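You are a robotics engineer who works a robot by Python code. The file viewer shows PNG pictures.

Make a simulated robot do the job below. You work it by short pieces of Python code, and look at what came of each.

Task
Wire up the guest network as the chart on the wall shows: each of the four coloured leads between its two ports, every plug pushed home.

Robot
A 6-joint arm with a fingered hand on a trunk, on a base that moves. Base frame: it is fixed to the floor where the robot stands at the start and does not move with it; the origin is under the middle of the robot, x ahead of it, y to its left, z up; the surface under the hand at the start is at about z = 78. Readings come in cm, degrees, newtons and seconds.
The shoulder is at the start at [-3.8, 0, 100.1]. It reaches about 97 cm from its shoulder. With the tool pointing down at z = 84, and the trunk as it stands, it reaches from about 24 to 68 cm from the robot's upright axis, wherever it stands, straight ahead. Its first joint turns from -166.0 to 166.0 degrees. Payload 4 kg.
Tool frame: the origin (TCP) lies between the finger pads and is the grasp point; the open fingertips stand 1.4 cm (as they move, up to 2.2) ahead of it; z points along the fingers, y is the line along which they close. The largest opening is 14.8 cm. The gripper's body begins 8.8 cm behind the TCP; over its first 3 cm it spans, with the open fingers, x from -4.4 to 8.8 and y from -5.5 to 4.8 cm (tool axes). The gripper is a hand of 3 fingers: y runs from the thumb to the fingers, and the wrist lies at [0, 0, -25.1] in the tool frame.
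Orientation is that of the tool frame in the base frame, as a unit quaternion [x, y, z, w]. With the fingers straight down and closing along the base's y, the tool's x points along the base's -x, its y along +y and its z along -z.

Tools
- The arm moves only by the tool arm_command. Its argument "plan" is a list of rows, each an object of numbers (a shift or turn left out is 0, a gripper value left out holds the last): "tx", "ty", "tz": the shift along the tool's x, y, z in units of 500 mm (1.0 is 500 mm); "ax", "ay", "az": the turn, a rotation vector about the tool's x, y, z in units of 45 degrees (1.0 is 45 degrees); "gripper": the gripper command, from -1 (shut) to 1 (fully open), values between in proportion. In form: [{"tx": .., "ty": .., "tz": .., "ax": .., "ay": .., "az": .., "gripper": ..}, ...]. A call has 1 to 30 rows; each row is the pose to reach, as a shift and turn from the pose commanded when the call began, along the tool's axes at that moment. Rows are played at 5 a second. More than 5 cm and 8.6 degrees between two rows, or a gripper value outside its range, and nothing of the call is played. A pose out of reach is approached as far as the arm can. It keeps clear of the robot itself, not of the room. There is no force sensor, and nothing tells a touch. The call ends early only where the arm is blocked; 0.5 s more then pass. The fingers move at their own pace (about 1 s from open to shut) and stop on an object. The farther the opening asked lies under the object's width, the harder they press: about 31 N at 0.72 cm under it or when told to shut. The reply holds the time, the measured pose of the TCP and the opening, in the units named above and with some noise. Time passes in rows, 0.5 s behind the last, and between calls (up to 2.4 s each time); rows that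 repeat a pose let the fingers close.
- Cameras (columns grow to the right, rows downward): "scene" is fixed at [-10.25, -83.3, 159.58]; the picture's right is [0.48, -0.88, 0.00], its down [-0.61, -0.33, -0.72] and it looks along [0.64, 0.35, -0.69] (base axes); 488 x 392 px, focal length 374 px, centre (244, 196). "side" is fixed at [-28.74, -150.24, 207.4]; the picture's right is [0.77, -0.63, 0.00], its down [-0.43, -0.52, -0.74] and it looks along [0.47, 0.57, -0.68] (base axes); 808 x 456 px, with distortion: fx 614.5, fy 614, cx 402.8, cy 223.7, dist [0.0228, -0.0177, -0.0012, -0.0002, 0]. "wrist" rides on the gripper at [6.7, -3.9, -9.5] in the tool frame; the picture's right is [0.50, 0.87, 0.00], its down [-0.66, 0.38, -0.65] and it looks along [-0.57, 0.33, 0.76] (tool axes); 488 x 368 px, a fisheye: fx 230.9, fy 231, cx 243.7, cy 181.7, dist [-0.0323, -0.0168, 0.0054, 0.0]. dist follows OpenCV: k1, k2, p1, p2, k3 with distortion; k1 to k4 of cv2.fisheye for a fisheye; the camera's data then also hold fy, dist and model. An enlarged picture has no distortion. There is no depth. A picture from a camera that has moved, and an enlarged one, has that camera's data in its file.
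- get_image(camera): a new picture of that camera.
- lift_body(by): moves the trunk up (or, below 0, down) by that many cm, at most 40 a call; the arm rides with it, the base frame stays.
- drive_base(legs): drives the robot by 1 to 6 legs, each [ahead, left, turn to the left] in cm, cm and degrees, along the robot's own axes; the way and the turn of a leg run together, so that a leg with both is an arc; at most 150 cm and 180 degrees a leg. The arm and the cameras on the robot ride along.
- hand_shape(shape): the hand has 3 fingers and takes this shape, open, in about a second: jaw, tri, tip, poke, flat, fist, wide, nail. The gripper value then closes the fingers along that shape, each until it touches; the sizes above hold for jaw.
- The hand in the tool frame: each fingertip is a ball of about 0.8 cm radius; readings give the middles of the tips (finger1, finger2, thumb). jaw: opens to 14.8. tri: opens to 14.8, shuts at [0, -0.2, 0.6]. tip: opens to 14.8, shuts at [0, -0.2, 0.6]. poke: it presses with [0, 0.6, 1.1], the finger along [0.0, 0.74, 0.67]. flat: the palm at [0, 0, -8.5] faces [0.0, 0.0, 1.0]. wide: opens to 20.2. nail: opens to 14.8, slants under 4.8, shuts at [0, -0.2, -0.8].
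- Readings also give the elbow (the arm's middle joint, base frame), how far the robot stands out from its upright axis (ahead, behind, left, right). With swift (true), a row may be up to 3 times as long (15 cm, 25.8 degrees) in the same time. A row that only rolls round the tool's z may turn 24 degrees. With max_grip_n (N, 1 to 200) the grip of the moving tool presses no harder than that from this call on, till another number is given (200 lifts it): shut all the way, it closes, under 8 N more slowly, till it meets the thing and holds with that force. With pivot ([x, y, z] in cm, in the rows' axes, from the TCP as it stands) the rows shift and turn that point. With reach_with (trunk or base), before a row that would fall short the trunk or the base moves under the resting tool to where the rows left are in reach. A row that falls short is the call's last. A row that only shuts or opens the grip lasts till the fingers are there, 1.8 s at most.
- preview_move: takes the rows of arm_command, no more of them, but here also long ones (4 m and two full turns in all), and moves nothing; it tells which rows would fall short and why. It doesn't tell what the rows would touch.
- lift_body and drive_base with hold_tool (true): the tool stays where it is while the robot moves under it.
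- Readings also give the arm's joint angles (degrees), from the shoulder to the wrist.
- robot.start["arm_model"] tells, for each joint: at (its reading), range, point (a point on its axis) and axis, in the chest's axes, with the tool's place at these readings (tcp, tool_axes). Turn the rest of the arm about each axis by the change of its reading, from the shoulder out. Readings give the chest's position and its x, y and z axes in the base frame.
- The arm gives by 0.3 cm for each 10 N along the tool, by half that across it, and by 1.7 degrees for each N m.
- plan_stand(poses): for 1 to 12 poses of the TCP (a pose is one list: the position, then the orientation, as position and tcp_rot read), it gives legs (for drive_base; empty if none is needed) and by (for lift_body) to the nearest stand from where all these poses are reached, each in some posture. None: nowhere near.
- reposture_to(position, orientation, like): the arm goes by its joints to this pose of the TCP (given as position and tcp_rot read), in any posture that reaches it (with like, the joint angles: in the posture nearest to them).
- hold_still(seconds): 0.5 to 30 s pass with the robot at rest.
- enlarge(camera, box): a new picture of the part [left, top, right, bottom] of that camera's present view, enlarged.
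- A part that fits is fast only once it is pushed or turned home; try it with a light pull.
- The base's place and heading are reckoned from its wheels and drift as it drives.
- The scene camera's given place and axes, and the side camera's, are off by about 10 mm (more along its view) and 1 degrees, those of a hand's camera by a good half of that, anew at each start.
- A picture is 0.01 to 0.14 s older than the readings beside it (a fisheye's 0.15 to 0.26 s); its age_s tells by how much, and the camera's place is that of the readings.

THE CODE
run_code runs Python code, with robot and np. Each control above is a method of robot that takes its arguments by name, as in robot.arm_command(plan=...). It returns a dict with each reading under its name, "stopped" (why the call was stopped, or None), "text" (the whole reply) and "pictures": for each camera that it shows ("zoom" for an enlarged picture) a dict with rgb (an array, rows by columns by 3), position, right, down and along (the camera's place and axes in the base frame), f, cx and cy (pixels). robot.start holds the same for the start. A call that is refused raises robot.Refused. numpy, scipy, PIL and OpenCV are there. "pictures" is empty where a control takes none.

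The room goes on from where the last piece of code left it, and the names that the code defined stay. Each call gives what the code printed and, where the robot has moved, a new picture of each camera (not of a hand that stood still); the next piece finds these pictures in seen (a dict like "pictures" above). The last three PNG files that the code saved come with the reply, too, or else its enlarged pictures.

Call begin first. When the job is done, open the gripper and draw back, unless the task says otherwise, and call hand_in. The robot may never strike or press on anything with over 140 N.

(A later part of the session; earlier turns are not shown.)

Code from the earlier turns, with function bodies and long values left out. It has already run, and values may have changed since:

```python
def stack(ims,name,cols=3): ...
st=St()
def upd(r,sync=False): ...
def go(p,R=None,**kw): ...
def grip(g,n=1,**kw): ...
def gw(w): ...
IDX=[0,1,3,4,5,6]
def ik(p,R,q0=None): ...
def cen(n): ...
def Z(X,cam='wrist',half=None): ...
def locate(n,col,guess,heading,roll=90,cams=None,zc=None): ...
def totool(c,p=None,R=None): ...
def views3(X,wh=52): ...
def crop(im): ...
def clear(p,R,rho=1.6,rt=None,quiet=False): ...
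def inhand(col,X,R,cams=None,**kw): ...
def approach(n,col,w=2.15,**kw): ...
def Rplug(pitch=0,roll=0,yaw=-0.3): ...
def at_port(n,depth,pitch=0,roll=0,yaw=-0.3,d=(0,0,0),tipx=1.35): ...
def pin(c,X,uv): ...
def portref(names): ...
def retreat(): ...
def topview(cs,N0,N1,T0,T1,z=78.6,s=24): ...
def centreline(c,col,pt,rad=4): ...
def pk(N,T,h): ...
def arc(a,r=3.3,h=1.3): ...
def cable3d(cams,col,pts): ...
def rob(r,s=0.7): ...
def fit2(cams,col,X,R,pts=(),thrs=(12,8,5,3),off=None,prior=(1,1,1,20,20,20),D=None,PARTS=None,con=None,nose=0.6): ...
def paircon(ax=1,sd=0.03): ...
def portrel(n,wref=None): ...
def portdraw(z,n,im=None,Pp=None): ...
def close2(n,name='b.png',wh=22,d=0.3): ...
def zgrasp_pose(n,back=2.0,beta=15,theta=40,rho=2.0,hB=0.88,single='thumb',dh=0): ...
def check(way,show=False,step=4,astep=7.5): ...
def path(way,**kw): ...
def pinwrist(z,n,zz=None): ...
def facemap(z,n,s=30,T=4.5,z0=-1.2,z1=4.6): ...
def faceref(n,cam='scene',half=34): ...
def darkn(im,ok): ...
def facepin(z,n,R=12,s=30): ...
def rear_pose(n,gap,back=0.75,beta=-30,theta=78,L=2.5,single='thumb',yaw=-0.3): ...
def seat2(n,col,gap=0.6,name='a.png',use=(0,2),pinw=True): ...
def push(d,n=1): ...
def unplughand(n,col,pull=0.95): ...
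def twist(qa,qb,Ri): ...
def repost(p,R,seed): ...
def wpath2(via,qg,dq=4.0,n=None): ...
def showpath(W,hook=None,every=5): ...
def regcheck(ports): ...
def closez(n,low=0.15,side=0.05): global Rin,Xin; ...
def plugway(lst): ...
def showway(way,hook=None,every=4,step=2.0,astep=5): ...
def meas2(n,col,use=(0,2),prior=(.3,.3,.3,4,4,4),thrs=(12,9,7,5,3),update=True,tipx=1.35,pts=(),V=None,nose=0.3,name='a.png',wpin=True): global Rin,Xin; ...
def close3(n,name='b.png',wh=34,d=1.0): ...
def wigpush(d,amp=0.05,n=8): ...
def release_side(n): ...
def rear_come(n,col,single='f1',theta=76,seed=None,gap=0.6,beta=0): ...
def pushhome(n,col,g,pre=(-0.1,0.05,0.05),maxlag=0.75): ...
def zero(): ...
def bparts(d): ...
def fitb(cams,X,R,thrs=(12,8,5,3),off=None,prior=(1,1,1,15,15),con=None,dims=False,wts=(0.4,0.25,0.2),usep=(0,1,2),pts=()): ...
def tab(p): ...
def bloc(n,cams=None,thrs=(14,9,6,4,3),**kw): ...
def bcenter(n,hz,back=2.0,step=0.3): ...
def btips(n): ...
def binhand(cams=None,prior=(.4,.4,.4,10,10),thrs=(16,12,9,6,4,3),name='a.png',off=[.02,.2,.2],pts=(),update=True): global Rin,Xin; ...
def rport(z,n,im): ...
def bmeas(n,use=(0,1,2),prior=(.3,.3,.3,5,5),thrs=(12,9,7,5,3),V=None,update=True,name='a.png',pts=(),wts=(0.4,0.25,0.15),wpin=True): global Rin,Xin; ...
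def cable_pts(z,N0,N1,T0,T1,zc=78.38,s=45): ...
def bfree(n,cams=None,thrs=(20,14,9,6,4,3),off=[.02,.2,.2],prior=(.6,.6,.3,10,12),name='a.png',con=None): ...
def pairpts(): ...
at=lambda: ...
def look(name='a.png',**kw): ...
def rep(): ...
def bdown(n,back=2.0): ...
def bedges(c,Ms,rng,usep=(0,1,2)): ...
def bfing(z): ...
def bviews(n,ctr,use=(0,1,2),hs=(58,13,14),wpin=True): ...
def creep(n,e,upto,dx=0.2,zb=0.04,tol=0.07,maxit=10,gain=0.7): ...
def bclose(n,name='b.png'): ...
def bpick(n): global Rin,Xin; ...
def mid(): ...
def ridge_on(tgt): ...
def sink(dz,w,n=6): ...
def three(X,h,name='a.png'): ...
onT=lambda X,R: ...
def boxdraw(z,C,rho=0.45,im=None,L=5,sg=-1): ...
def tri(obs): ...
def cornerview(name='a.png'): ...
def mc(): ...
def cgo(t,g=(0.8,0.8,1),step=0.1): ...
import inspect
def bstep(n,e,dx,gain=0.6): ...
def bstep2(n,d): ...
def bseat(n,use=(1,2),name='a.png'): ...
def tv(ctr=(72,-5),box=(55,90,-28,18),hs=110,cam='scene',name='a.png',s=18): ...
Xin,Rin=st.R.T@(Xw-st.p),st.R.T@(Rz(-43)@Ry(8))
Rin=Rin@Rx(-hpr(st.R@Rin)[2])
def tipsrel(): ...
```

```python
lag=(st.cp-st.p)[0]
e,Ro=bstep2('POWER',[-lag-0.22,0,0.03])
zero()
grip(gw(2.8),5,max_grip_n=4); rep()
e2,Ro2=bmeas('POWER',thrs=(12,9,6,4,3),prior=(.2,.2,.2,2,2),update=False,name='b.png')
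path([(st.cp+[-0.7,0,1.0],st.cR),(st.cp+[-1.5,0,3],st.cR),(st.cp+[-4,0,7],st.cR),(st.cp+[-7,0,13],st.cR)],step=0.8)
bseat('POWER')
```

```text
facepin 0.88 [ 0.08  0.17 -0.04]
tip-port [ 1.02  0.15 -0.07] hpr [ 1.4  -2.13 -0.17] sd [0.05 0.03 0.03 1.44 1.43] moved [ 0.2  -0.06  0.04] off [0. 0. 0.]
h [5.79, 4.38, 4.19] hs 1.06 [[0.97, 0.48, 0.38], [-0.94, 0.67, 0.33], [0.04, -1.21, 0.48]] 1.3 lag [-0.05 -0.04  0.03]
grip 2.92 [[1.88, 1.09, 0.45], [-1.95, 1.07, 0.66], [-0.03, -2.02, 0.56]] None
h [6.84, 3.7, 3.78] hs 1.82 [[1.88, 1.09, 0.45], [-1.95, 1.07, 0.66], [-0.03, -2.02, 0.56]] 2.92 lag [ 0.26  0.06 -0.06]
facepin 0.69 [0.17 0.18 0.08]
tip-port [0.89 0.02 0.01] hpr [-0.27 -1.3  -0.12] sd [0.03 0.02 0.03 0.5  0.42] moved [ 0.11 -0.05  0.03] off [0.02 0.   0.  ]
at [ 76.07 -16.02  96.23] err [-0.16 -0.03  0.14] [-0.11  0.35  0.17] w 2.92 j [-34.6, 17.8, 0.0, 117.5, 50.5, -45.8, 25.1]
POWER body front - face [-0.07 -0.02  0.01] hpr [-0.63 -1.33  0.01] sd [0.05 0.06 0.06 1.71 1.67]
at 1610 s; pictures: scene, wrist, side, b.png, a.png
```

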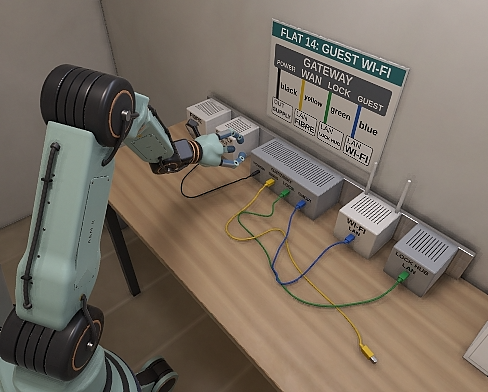

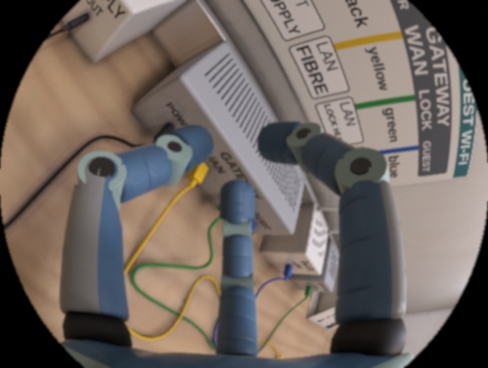

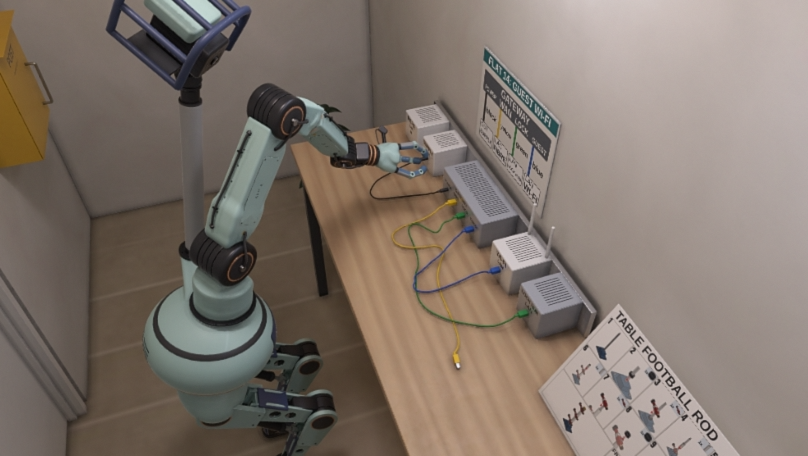

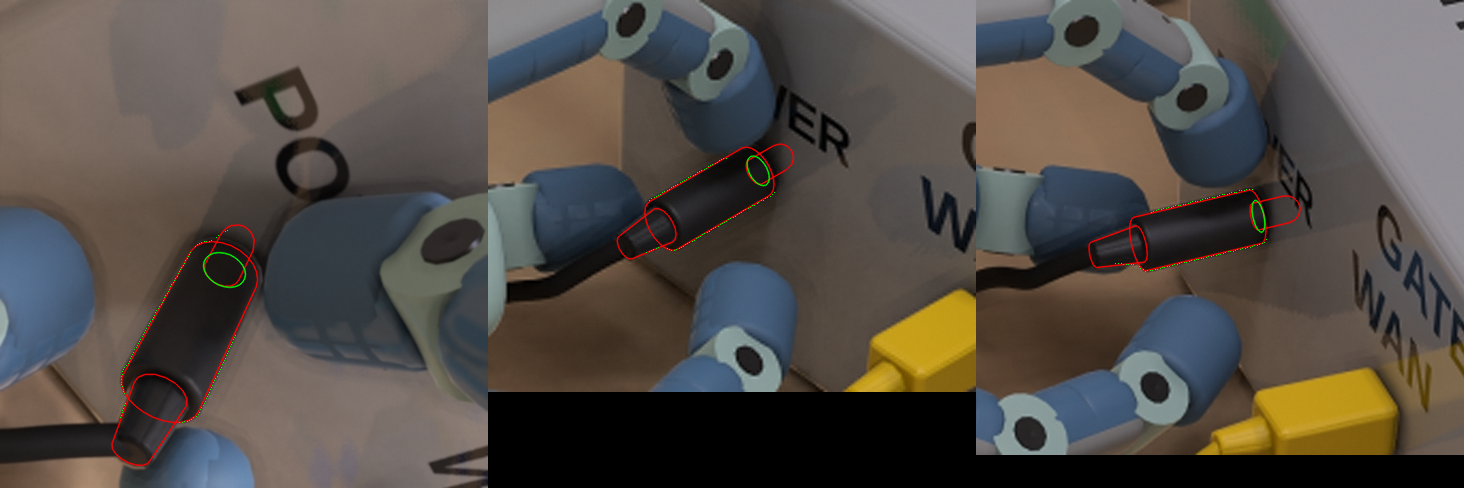

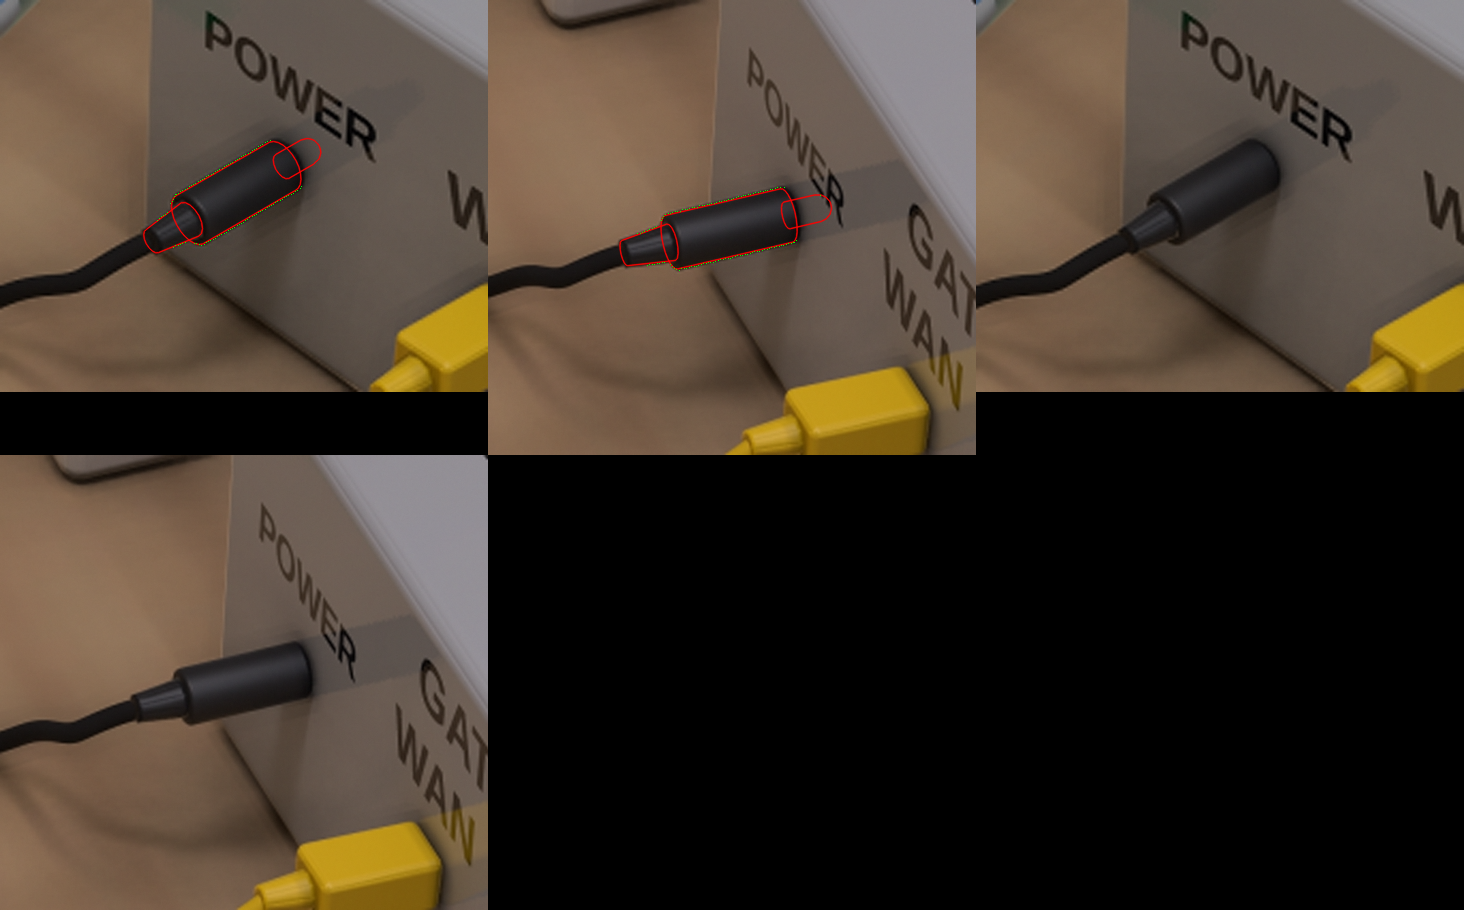

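```python
bclose('POWER','b.png'); bclose('SUPPLY','c.png')
```

```text
at 1610 s; pictures: b.png, c.png
```

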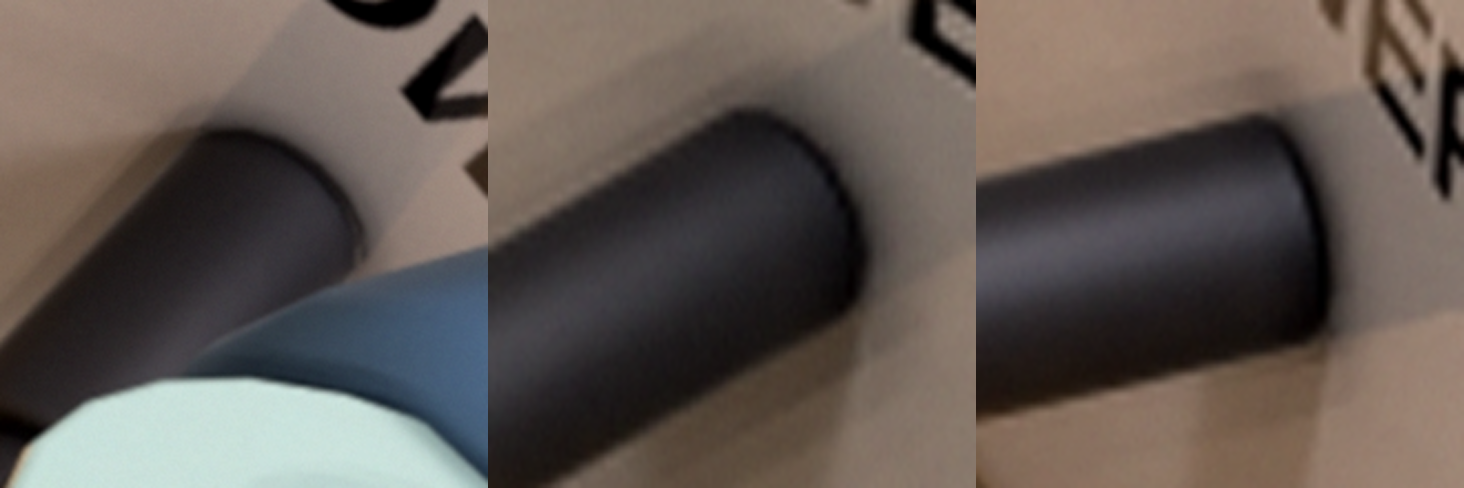

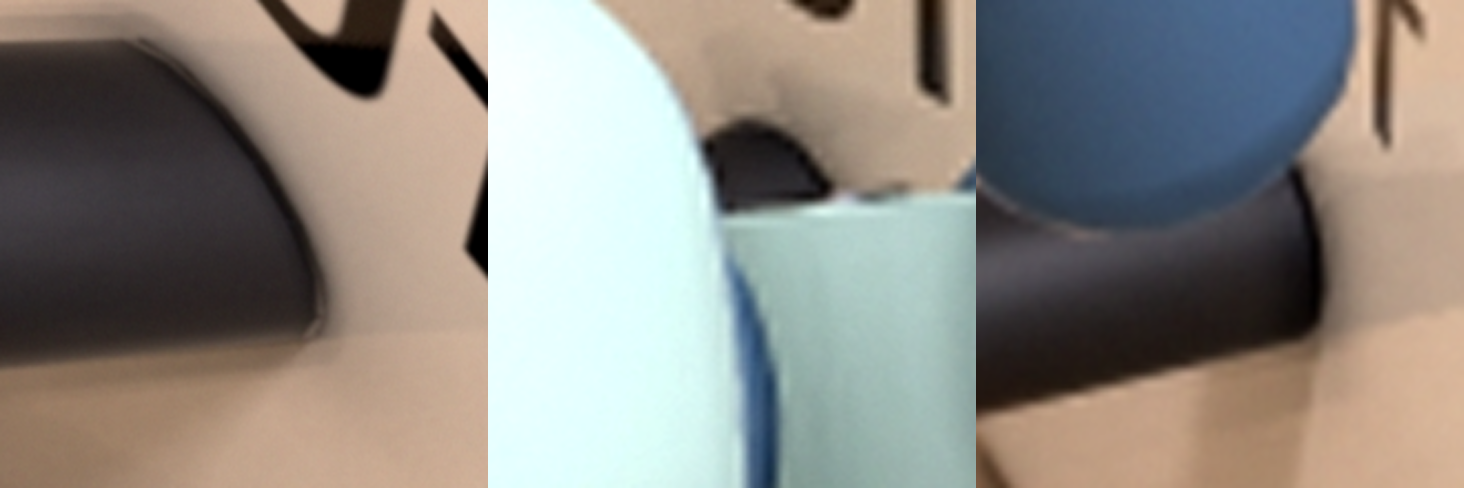

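```python
tv(ctr=(66,-40),box=(42,90,-85,25),hs=240,s=13)
```

```text
at 1610 s; pictures: a.png
```

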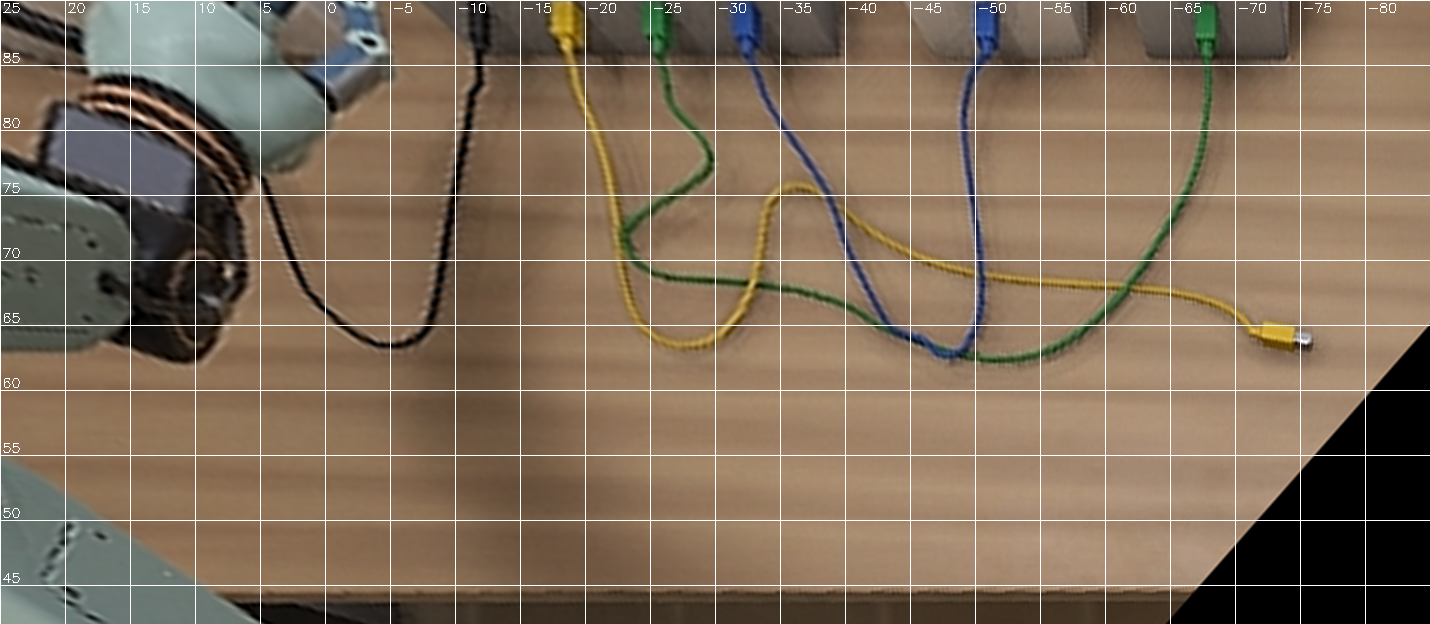

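```python
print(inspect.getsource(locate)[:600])
n,col='yA','yellow'
X0=np.array([63.9,-73.1,79.0])
ims=locate(n,col,(63.9,-73.1),-100,cams=[Z(X0,'side',26),Z(X0,'scene',26)])
zs=[Z(X0,'side',12),Z(X0,'scene',12)]
stack([crop(i) for i in ims]+[crop(z['rgb']) for z in zs],'a.png')
KW=dict(beta=0,theta=48,hB=1.0,back=2.05,single='thumb')
p,R=zgrasp_pose(n,**KW)
print(p, ik(p,R,[16,33,0,106,-68,49,-41]), clear(p,R,1.9))
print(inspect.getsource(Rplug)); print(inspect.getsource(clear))
```

```text
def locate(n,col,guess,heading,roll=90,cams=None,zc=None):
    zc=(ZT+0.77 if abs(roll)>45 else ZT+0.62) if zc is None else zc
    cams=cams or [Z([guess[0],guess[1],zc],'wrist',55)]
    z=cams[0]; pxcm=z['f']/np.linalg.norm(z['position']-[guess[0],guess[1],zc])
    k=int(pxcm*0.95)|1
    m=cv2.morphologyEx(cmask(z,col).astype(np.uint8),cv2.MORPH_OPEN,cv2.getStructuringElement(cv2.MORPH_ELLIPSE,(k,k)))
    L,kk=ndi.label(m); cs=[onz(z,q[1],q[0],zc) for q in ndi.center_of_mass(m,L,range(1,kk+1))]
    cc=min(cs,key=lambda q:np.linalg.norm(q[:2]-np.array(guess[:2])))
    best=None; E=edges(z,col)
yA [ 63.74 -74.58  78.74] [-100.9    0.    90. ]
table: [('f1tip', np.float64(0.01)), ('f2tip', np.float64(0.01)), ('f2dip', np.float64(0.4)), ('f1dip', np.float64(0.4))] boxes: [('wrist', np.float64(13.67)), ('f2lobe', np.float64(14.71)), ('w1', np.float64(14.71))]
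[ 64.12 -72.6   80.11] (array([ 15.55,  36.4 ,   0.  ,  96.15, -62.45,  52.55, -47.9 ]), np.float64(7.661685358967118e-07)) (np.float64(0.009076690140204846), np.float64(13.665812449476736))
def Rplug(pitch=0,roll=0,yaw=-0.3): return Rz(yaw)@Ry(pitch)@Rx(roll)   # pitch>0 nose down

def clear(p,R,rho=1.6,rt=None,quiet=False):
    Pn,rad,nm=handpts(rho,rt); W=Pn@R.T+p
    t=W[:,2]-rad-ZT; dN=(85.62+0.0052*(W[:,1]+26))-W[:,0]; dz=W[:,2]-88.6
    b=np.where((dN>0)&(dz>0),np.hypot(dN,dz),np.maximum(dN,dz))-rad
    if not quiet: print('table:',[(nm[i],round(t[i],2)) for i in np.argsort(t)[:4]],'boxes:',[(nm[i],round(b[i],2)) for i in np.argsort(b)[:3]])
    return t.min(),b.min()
at 1610 s; pictures: a.png
```

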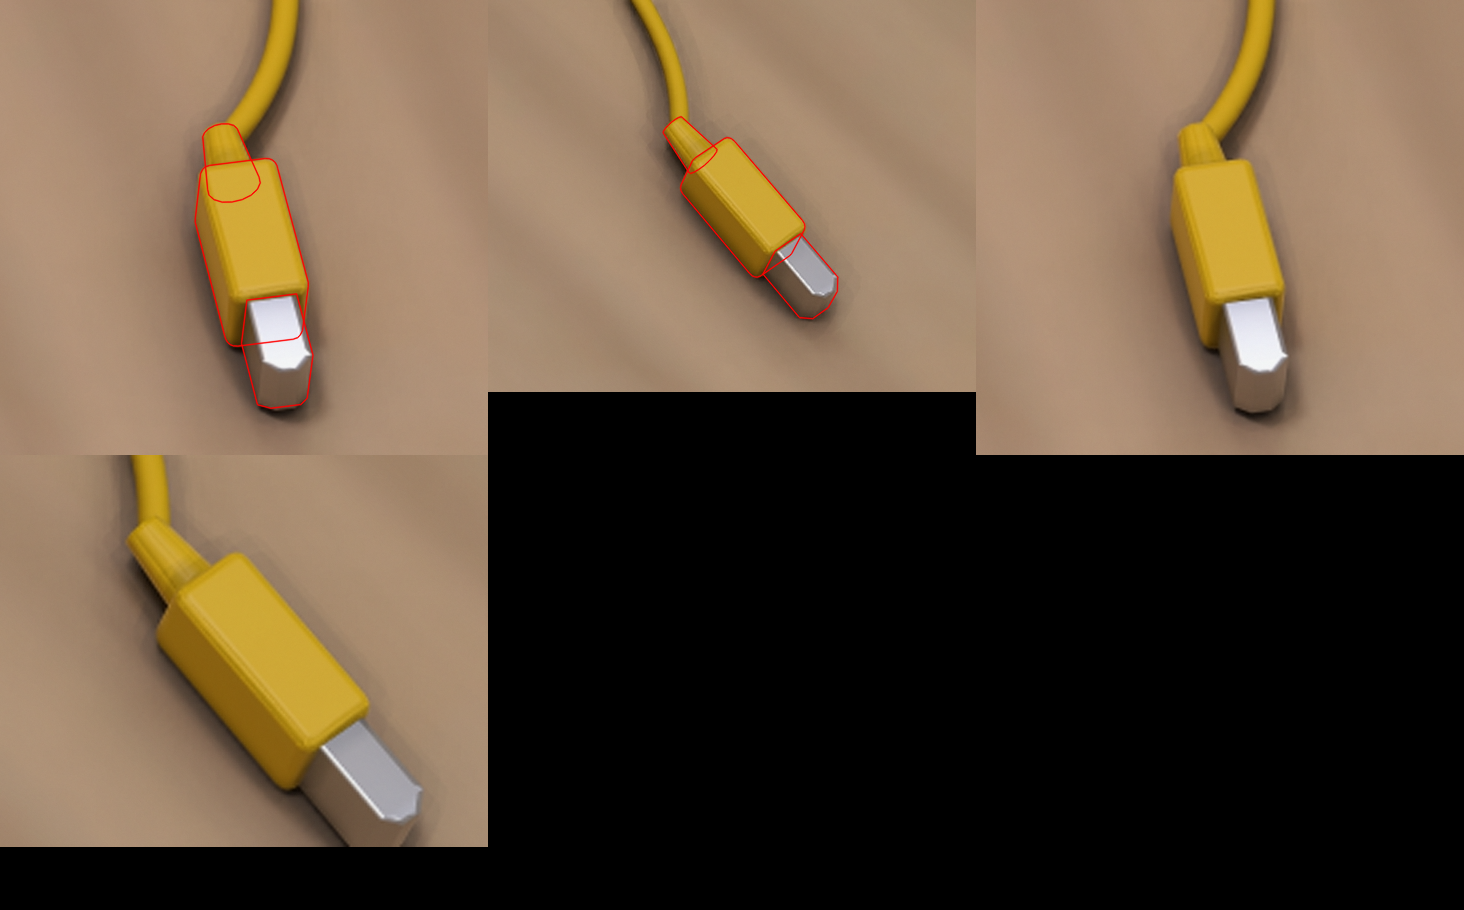

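```python
go(st.cp+[-8,0,6],step=3,quiet=True)
repost(p+[0,0,17],R,[16,33,0,106,-68,49,-41])
```

```text
repost [ 64.08 -72.59  96.89] [-0.03  0.01 -0.22] [16.6, 20.6, 0.0, 92.2, -52.0, 62.5, -68.2] None
at 1615 s; pictures: scene, wrist, side
```

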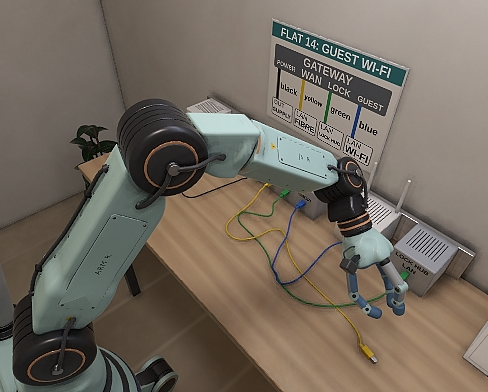

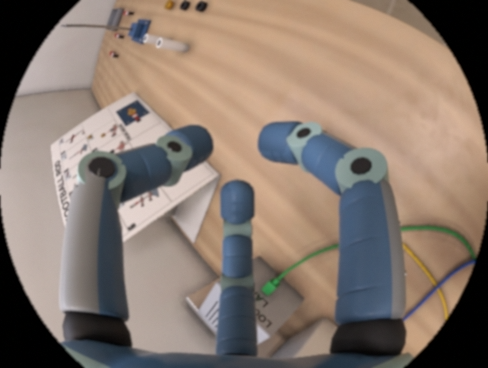

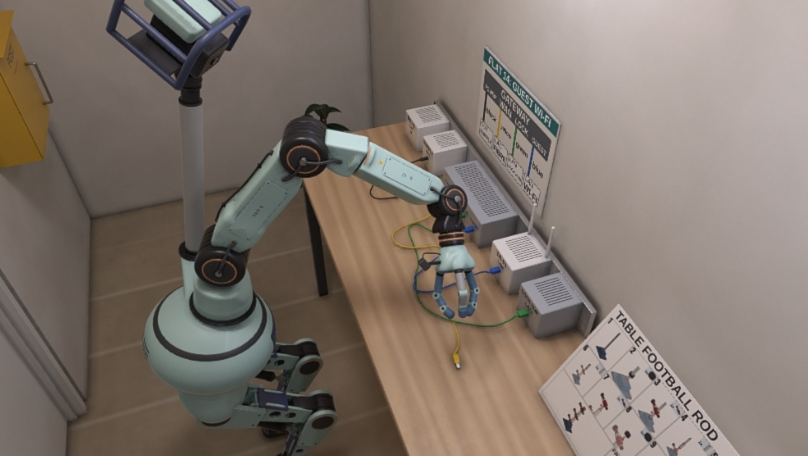

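```python
go(p+[0,0,3.2],R,step=2.5)
ims=approach(n,col,w=2.15,**KW)
ims.append(Z(cen(n),'side',16)['rgb'])
stack([crop(i) for i in ims],'a.png')
```

```text
at [ 64.18 -72.65  83.49] err [ 0.06 -0.05  0.18] [ 0.12  0.   -0.04] w 2.93 j [15.7, 32.9, 0.0, 96.1, -60.2, 54.0, -51.9]
table: [('f1tip', np.float64(0.02)), ('f2tip', np.float64(0.02)), ('f2dip', np.float64(0.41)), ('f1dip', np.float64(0.41))] boxes: [('wrist', np.float64(13.67)), ('f2lobe', np.float64(14.71)), ('w1', np.float64(14.71))]
grip 2.71 [[1.62, 0.93, 0.48], [-1.55, 0.94, 0.39], [0.0, -2.0, 0.53]] None
grip 2.06 [[1.57, 0.92, 0.58], [-1.58, 0.84, 0.6], [-0.09, -1.82, 0.49]] None
rest [ 64.29 -72.4   82.7 ] fk [ 64.35 -72.35  82.62] cmd [ 64.16 -72.38  82.51]
yA [ 63.75 -74.35  78.73] [-100.83    0.     90.  ] sd [0.07 0.08 0.05 1.   1.   0.27]
rest [ 63.84 -72.32  80.06] fk [ 63.89 -72.29  79.95] cmd [ 64.13 -72.37  80.11]
yA [ 63.74 -74.45  78.74] [-99.44   0.    90.  ] sd [0.07 0.07 0.05 1.   1.   0.15]
tips [[-2.35, 0.25, 1.82], [-2.2, 0.3, -1.33], [-0.36, 2.32, 0.24]]
at 1622 s; pictures: scene, wrist, side, a.png
```

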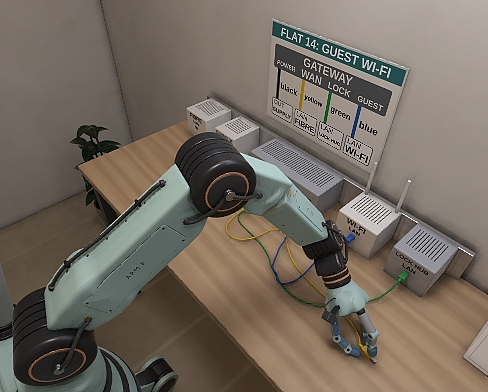

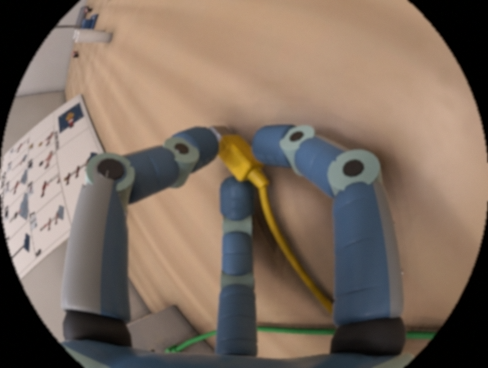

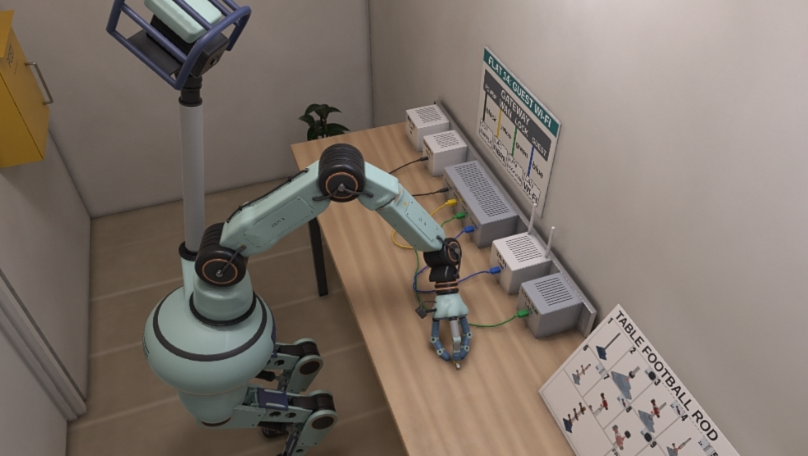

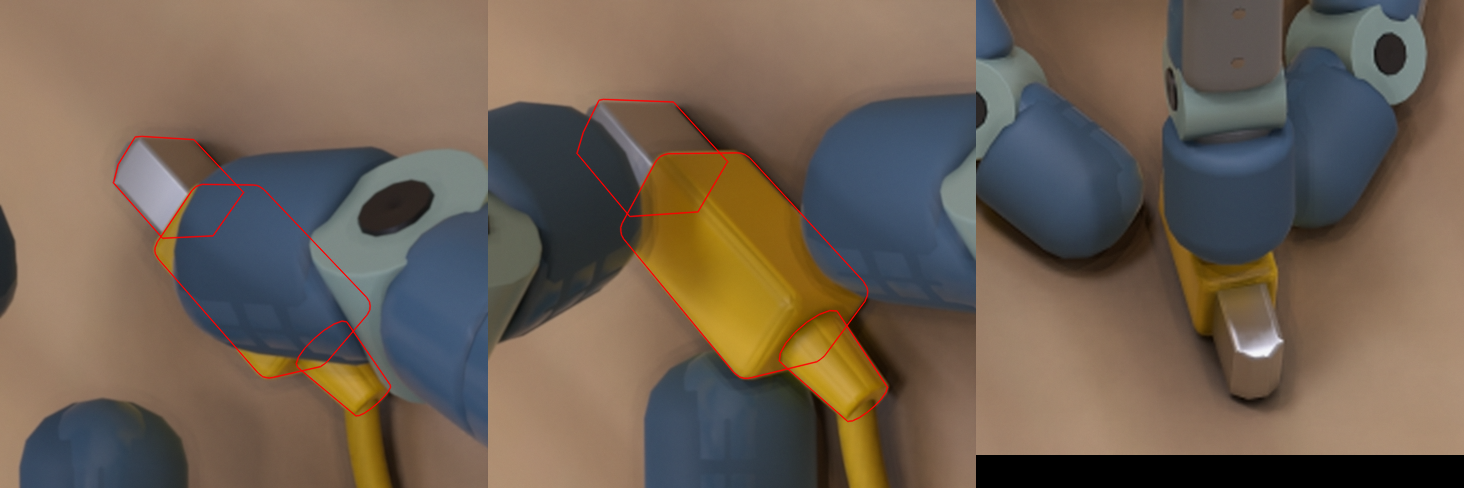

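```python
im0=closez(n,low=0.15,side=0.22)
print(st.r['grip_width'])
if abs(st.r['grip_width']-1.1)<0.15: grip(gw(0.7),3,max_grip_n=4)
go(st.cp+[0,0,2.0],step=0.3); 
V=views3(st.p+st.R@(Xin-Rin[:,0]*0.6))
Xi,Ri,ims=inhand(col,Xin,Rin,[totool(z) for z in V],off=[.02,.2,.2],thrs=(24,18,12,9,7,5,3),prior=(.3,.3,.3,6,6,6),nose=0.3)
stack([crop(im0)]+[crop(i) for i in ims],'a.png')
```

```text
grip 1.82 [[1.51, 0.75, 0.59], [-1.5, 0.97, 0.57], [0.07, -1.72, 0.55]] None
grip 1.42 [[1.43, 0.77, 0.56], [-1.38, 0.73, 0.54], [-0.03, -1.49, 0.63]] None
grip 1.3 [[1.11, 0.58, 0.48], [-1.3, 0.64, 0.59], [-0.01, -1.05, 0.4]] None
[[-2.16, 0.41, 0.93], [-2.07, 0.29, -1.48], [-1.1, 1.67, -0.16]]
[ 0.   -0.55  2.34]
1.3
at [ 64.25 -72.33  81.83] err [-0.09  0.08 -0.13] [ 0.17 -0.05  0.06] w 1.24 j [15.4, 34.6, 0.0, 96.3, -61.3, 53.3, -49.7]
in hand [-0.19 -0.73  2.39] world [ 64.02 -74.59  80.77] [-100.18    1.1    89.74] sd [0.04 0.03 0.07 0.73 0.62 0.61]
  tips in plug frame [[-2.31, 0.26, 1.28], [-2.18, 0.14, -1.13], [-1.29, 1.55, 0.18]]
at 1628 s; pictures: scene, wrist, side, a.png
```

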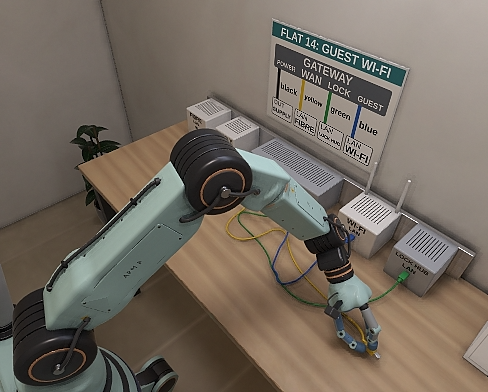

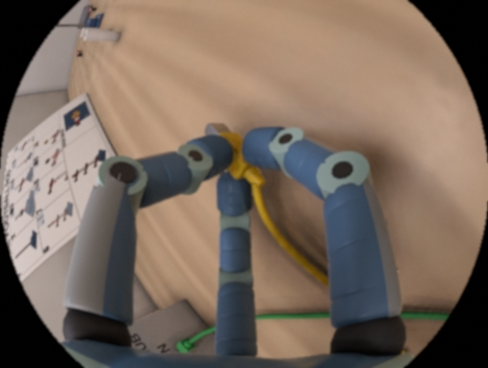

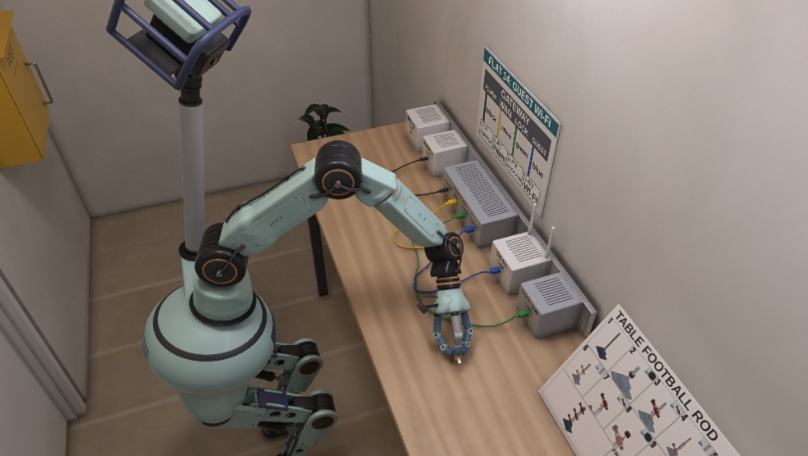

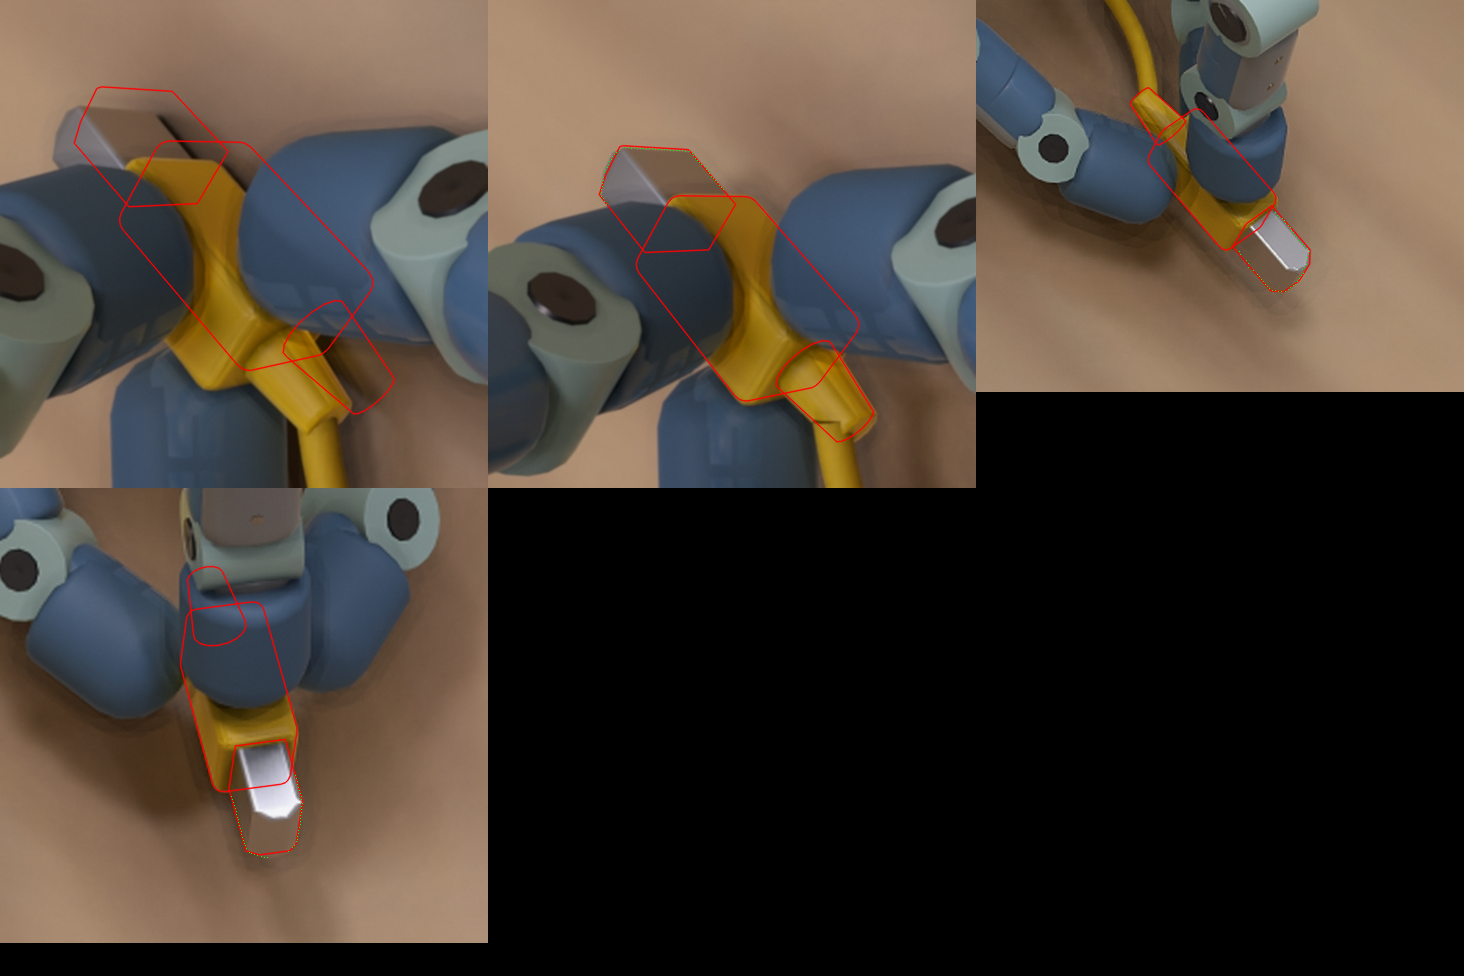

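```python
Xin,Rin=Xi,Ri
grip(gw(0.8),3,max_grip_n=5)
V=views3(st.p+st.R@(Xin-Rin[:,0]*0.6))
Xin,Rin,ims=inhand(col,Xin,Rin,[totool(z) for z in V],off=[.02,.2,.2],thrs=(12,9,7,5,3),prior=(.3,.3,.3,6,6,6),nose=0.3)
CW=[([58,-72,83],-112,2,90),([52,-65,84],-130,3,90),([48.5,-50,86],-165,10,90),([48.5,-35,88],-200,12,90),([53,-22,90],-240,8,90),([60,-17,92],-275,5,90)]
showway(plugway(CW),hook=np.array([66,-36,79]),every=3)
```

```text
grip 1.23 [[1.13, 0.44, 0.52], [-1.19, 0.46, 0.63], [-0.01, -1.05, 0.4]] None
in hand [-0.2  -0.74  2.42] world [ 64.01 -74.61  80.73] [-100.32    1.69   89.72] sd [0.04 0.03 0.08 0.75 0.62 0.63]
  tips in plug frame [[-2.22, 0.33, 1.32], [-2.13, 0.26, -1.0], [-1.34, 1.55, 0.19]]
[ 63. -72.  82.] j [ 15.  33.  97. -59.  55. -49.] e 0.0 hpr [-103.    2.   90.] clear [ 2.5 15.1] len 36
[ 59. -70.  84.] j [ 15.  29. 102. -54.  60. -45.] e 0.0 hpr [-112.    2.   90.] clear [ 4.1 17.4] len 35
[ 55. -66.  85.] j [ 12.  27. 103. -46.  66. -40.] e 0.0 hpr [-123.    3.   90.] clear [ 4.7 18.1] len 32
[ 53. -61.  85.] j [ 10.  26. 104. -37.  72. -34.] e 0.0 hpr [-134.    4.   90.] clear [ 5.4 18.6] len 29
[ 52. -56.  86.] j [  8.  25. 103. -26.  77. -27.] e 0.0 hpr [-147.    6.   91.] clear [ 6.3 19. ] len 26
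[ 51. -51.  87.] j [  7.  23. 103. -16.  81. -18.] e 0.0 hpr [-161.    9.   90.] clear [ 7.1 20.2] len 23
[ 50. -46.  88.] j [  5.  21. 103.  -7.  83.  -8.] e 0.0 hpr [-174.   10.   90.] clear [ 7.9 21. ] len 20
[ 50. -41.  89.] j [  3.  20. 103.   2.  84.   2.] e 0.0 hpr [173.  11.  90.] clear [ 8.7 21.9] len 19
[ 51. -36.  89.] j [  1.  18. 105.  11.  82.  13.] e 0.0 hpr [160.  12.  90.] clear [ 9.5 23.3] len 19
[ 52. -32.  90.] j [  0.  17. 105.  20.  81.  23.] e 0.0 hpr [147.  11.  90.] clear [10.1 23.5] len 19
[ 53. -28.  91.] j [ -1.  16. 107.  29.  77.  32.] e 0.0 hpr [133.   9.  90.] clear [10.7 24.3] len 19
[ 54. -24.  91.] j [ -2.  14. 110.  37.  72.  41.] e 0.0 hpr [120.   8.  90.] clear [11.3 24.4] len 21
[ 56. -22.  92.] j [ -2.  12. 112.  45.  66.  48.] e 0.0 hpr [107.   7.  90.] clear [12.1 23.3] len 21
[ 59. -20.  93.] j [ -3.  10. 115.  53.  59.  54.] e 0.0 hpr [94.  6. 90.] clear [12.8 22.3] len 22
[ 60. -19.  93.] j [ -5.   8. 118.  59.  53.  58.] e 0.0 hpr [85.  5. 90.] clear [13.2 21.7] len 23
rows 42 max jump 3.7008547733039237
at 1629 s; pictures: scene, wrist, side, 3395_zoom.png, 3396_zoom.png, 3397_zoom.png
```

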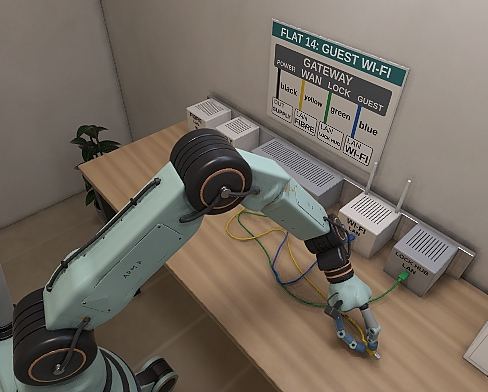

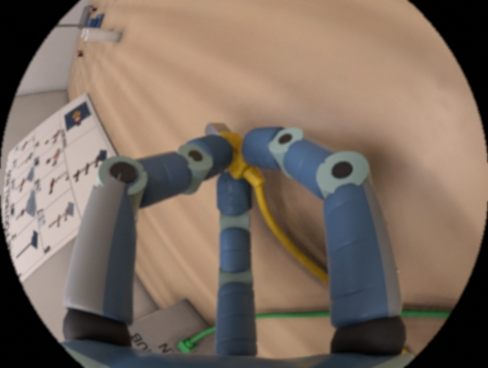

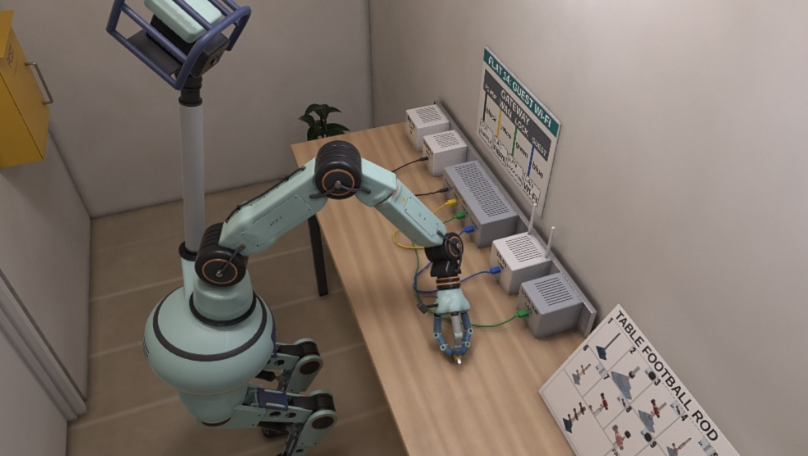

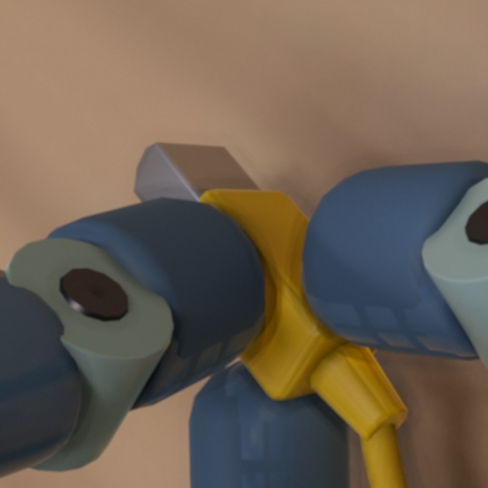

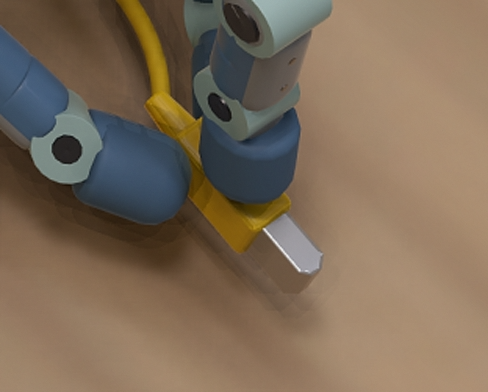

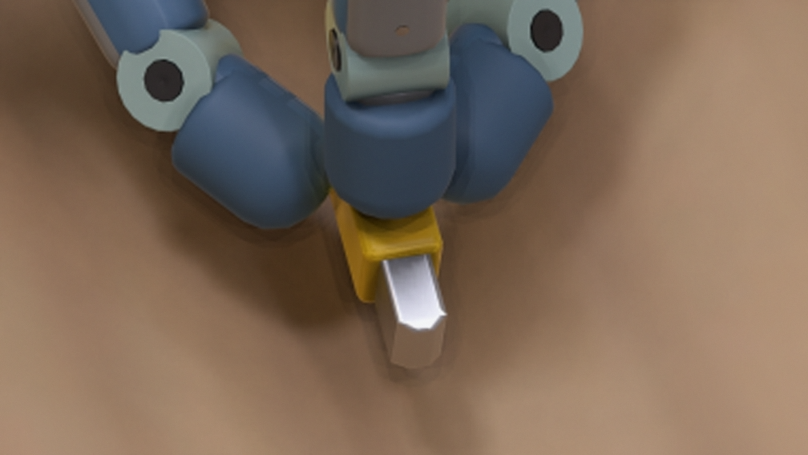

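```python
path(plugway(CW[:4]),step=1.8,astep=4.5)
tv(ctr=(66,-40),box=(42,90,-85,25),hs=240,s=13,cam='side')
```

```text
at [ 50.39 -35.43  89.28] err [-0.11  0.1  -0.19] [-0.3   0.23 -0.32] w 1.29 j [1.0, 17.9, 0.0, 105.4, 11.4, 81.7, 13.8]
at 1635 s; pictures: scene, wrist, side, a.png
```

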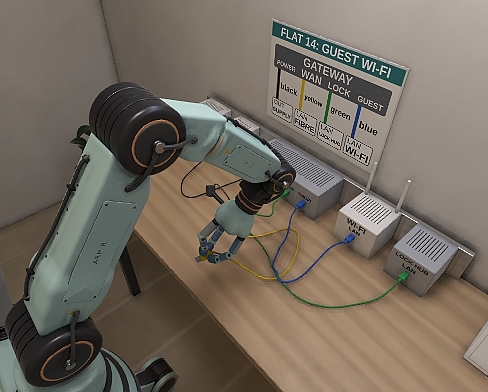

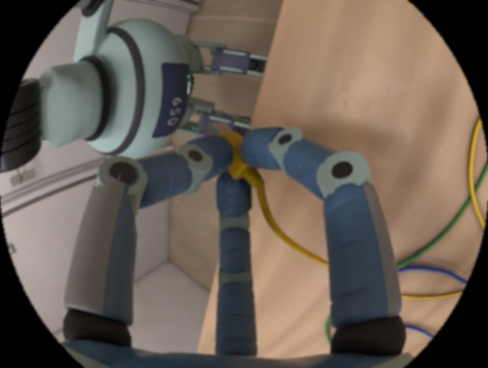

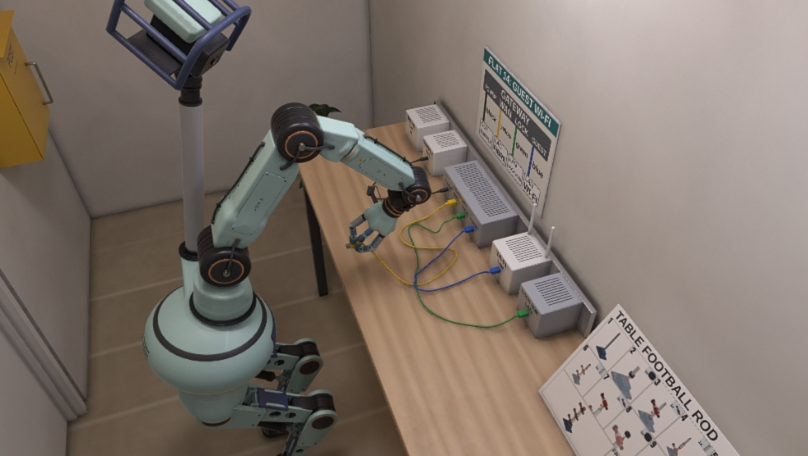

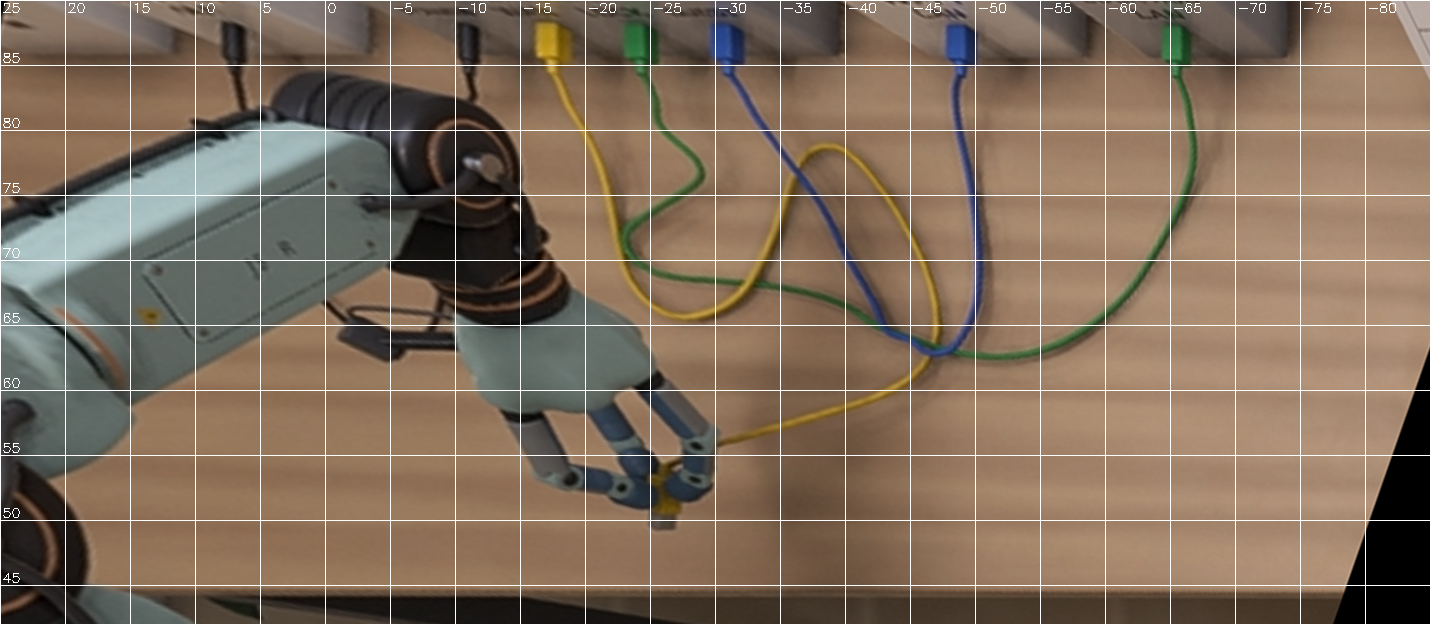

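```python
CW2=[([51,-24,87.5],-235,8,90),([55,-15,89],-268,6,90)]
showway(plugway(CW2),hook=np.array([66,-36,79]),every=4)
path(plugway(CW2),step=1.8,astep=4.5)
tv(ctr=(66,-40),box=(42,90,-85,25),hs=240,s=13,cam='side')
print(st.r['robot x, y, heading'],st.r['stands out'])
for dT in (30,35,40,45):
    out=[]
    for pose in (at_port('FIBRE',-12,8,5,yaw=0,d=(0,0,6)),at_port('FIBRE',-2,8,3),at_port('FIBRE',0.8,2,1)):
        q,er=ik(pose[0]-[0,dT,0],pose[1],[-34,37,0,115,66,-81,68]); out.append((q[IDX].round(0).tolist(),round(float(er),2)))
    pr,Rr=rear_pose('FIBRE',0.3,0.9,0,76,single='f1'); q,er=ik(pr-[0,dT,0],Rr,[-10,37,0,105,20,-45,36]); out.append((q[IDX].round(0).tolist(),round(float(er),2)))
    print(dT,out)
pp,RR=at_port('FIBRE',-2,8,3); print('wrist at',pp-RR[:,2]*25.1); clear(pp,RR)
```

```text
[ 51. -34.  89.] j [  1.  18. 106.  14.  81.  16.] e 0.0 hpr [156.  12.  90.] clear [ 9.4 23.2] len 19
[ 52. -29.  89.] j [  0.  17. 109.  26.  77.  27.] e 0.0 hpr [138.   9.  90.] clear [ 9.1 23.5] len 19
[ 53. -24.  89.] j [ -1.  15. 114.  38.  69.  37.] e 0.0 hpr [120.   8.  90.] clear [ 9.1 25. ] len 20
[ 54. -20.  90.] j [ -5.  11. 120.  52.  58.  47.] e 0.0 hpr [101.   7.  90.] clear [ 9.9 24. ] len 23
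[ 55. -17.  90.] j [ -8.   9. 123.  59.  51.  51.] e 0.0 hpr [92.  6. 90.] clear [10.3 23.9] len 24
rows 15 max jump 3.8103810051888374
at [ 55.36 -17.29  89.92] err [ 0.1  -0.09 -0.33] [-0.02 -0.07 -0.42] w 1.25 j [-8.3, 8.9, 0.0, 123.4, 59.9, 50.1, 50.3]
[5.79, -43.37, -19.9] [44.9, 31.6, 36.5, 26.0]
30 [([-52.0, 45.0, 89.0, 91.0, -91.0, 50.0], 0.0), ([-44.0, 62.0, 66.0, 86.0, -86.0, 42.0], 0.0), ([-42.0, 68.0, 56.0, 80.0, -88.0, 43.0], 0.0), ([-33.0, 43.0, 104.0, 38.0, -61.0, 41.0], 0.0)]
35 [([-48.0, 41.0, 98.0, 89.0, -88.0, 55.0], 0.0), ([-41.0, 57.0, 76.0, 83.0, -84.0, 48.0], 0.0), ([-39.0, 63.0, 68.0, 78.0, -86.0, 49.0], 0.0), ([-28.0, 41.0, 109.0, 32.0, -62.0, 45.0], 0.0)]
40 [([-44.0, 37.0, 106.0, 85.0, -86.0, 59.0], 0.0), ([-37.0, 53.0, 85.0, 80.0, -82.0, 54.0], 0.0), ([-35.0, 59.0, 78.0, 75.0, -85.0, 55.0], 0.0), ([-22.0, 39.0, 114.0, 25.0, -63.0, 49.0], 0.0)]
45 [([-40.0, 33.0, 113.0, 81.0, -84.0, 63.0], 0.0), ([-33.0, 50.0, 92.0, 76.0, -80.0, 58.0], 0.0), ([-31.0, 55.0, 85.0, 71.0, -83.0, 60.0], 0.0), ([-16.0, 38.0, 117.0, 18.0, -63.0, 52.0], 0.0)]
wrist at [61.52 34.85 87.3 ]
table: [('f2pip', np.float64(1.22)), ('f2mid', np.float64(1.91)), ('f2lobe', np.float64(2.15)), ('f2dip', np.float64(2.26))] boxes: [('thtip', np.float64(3.32)), ('thdip', np.float64(3.42)), ('thmid', np.float64(4.11))]
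at 1639 s; pictures: scene, wrist, side, a.png
```

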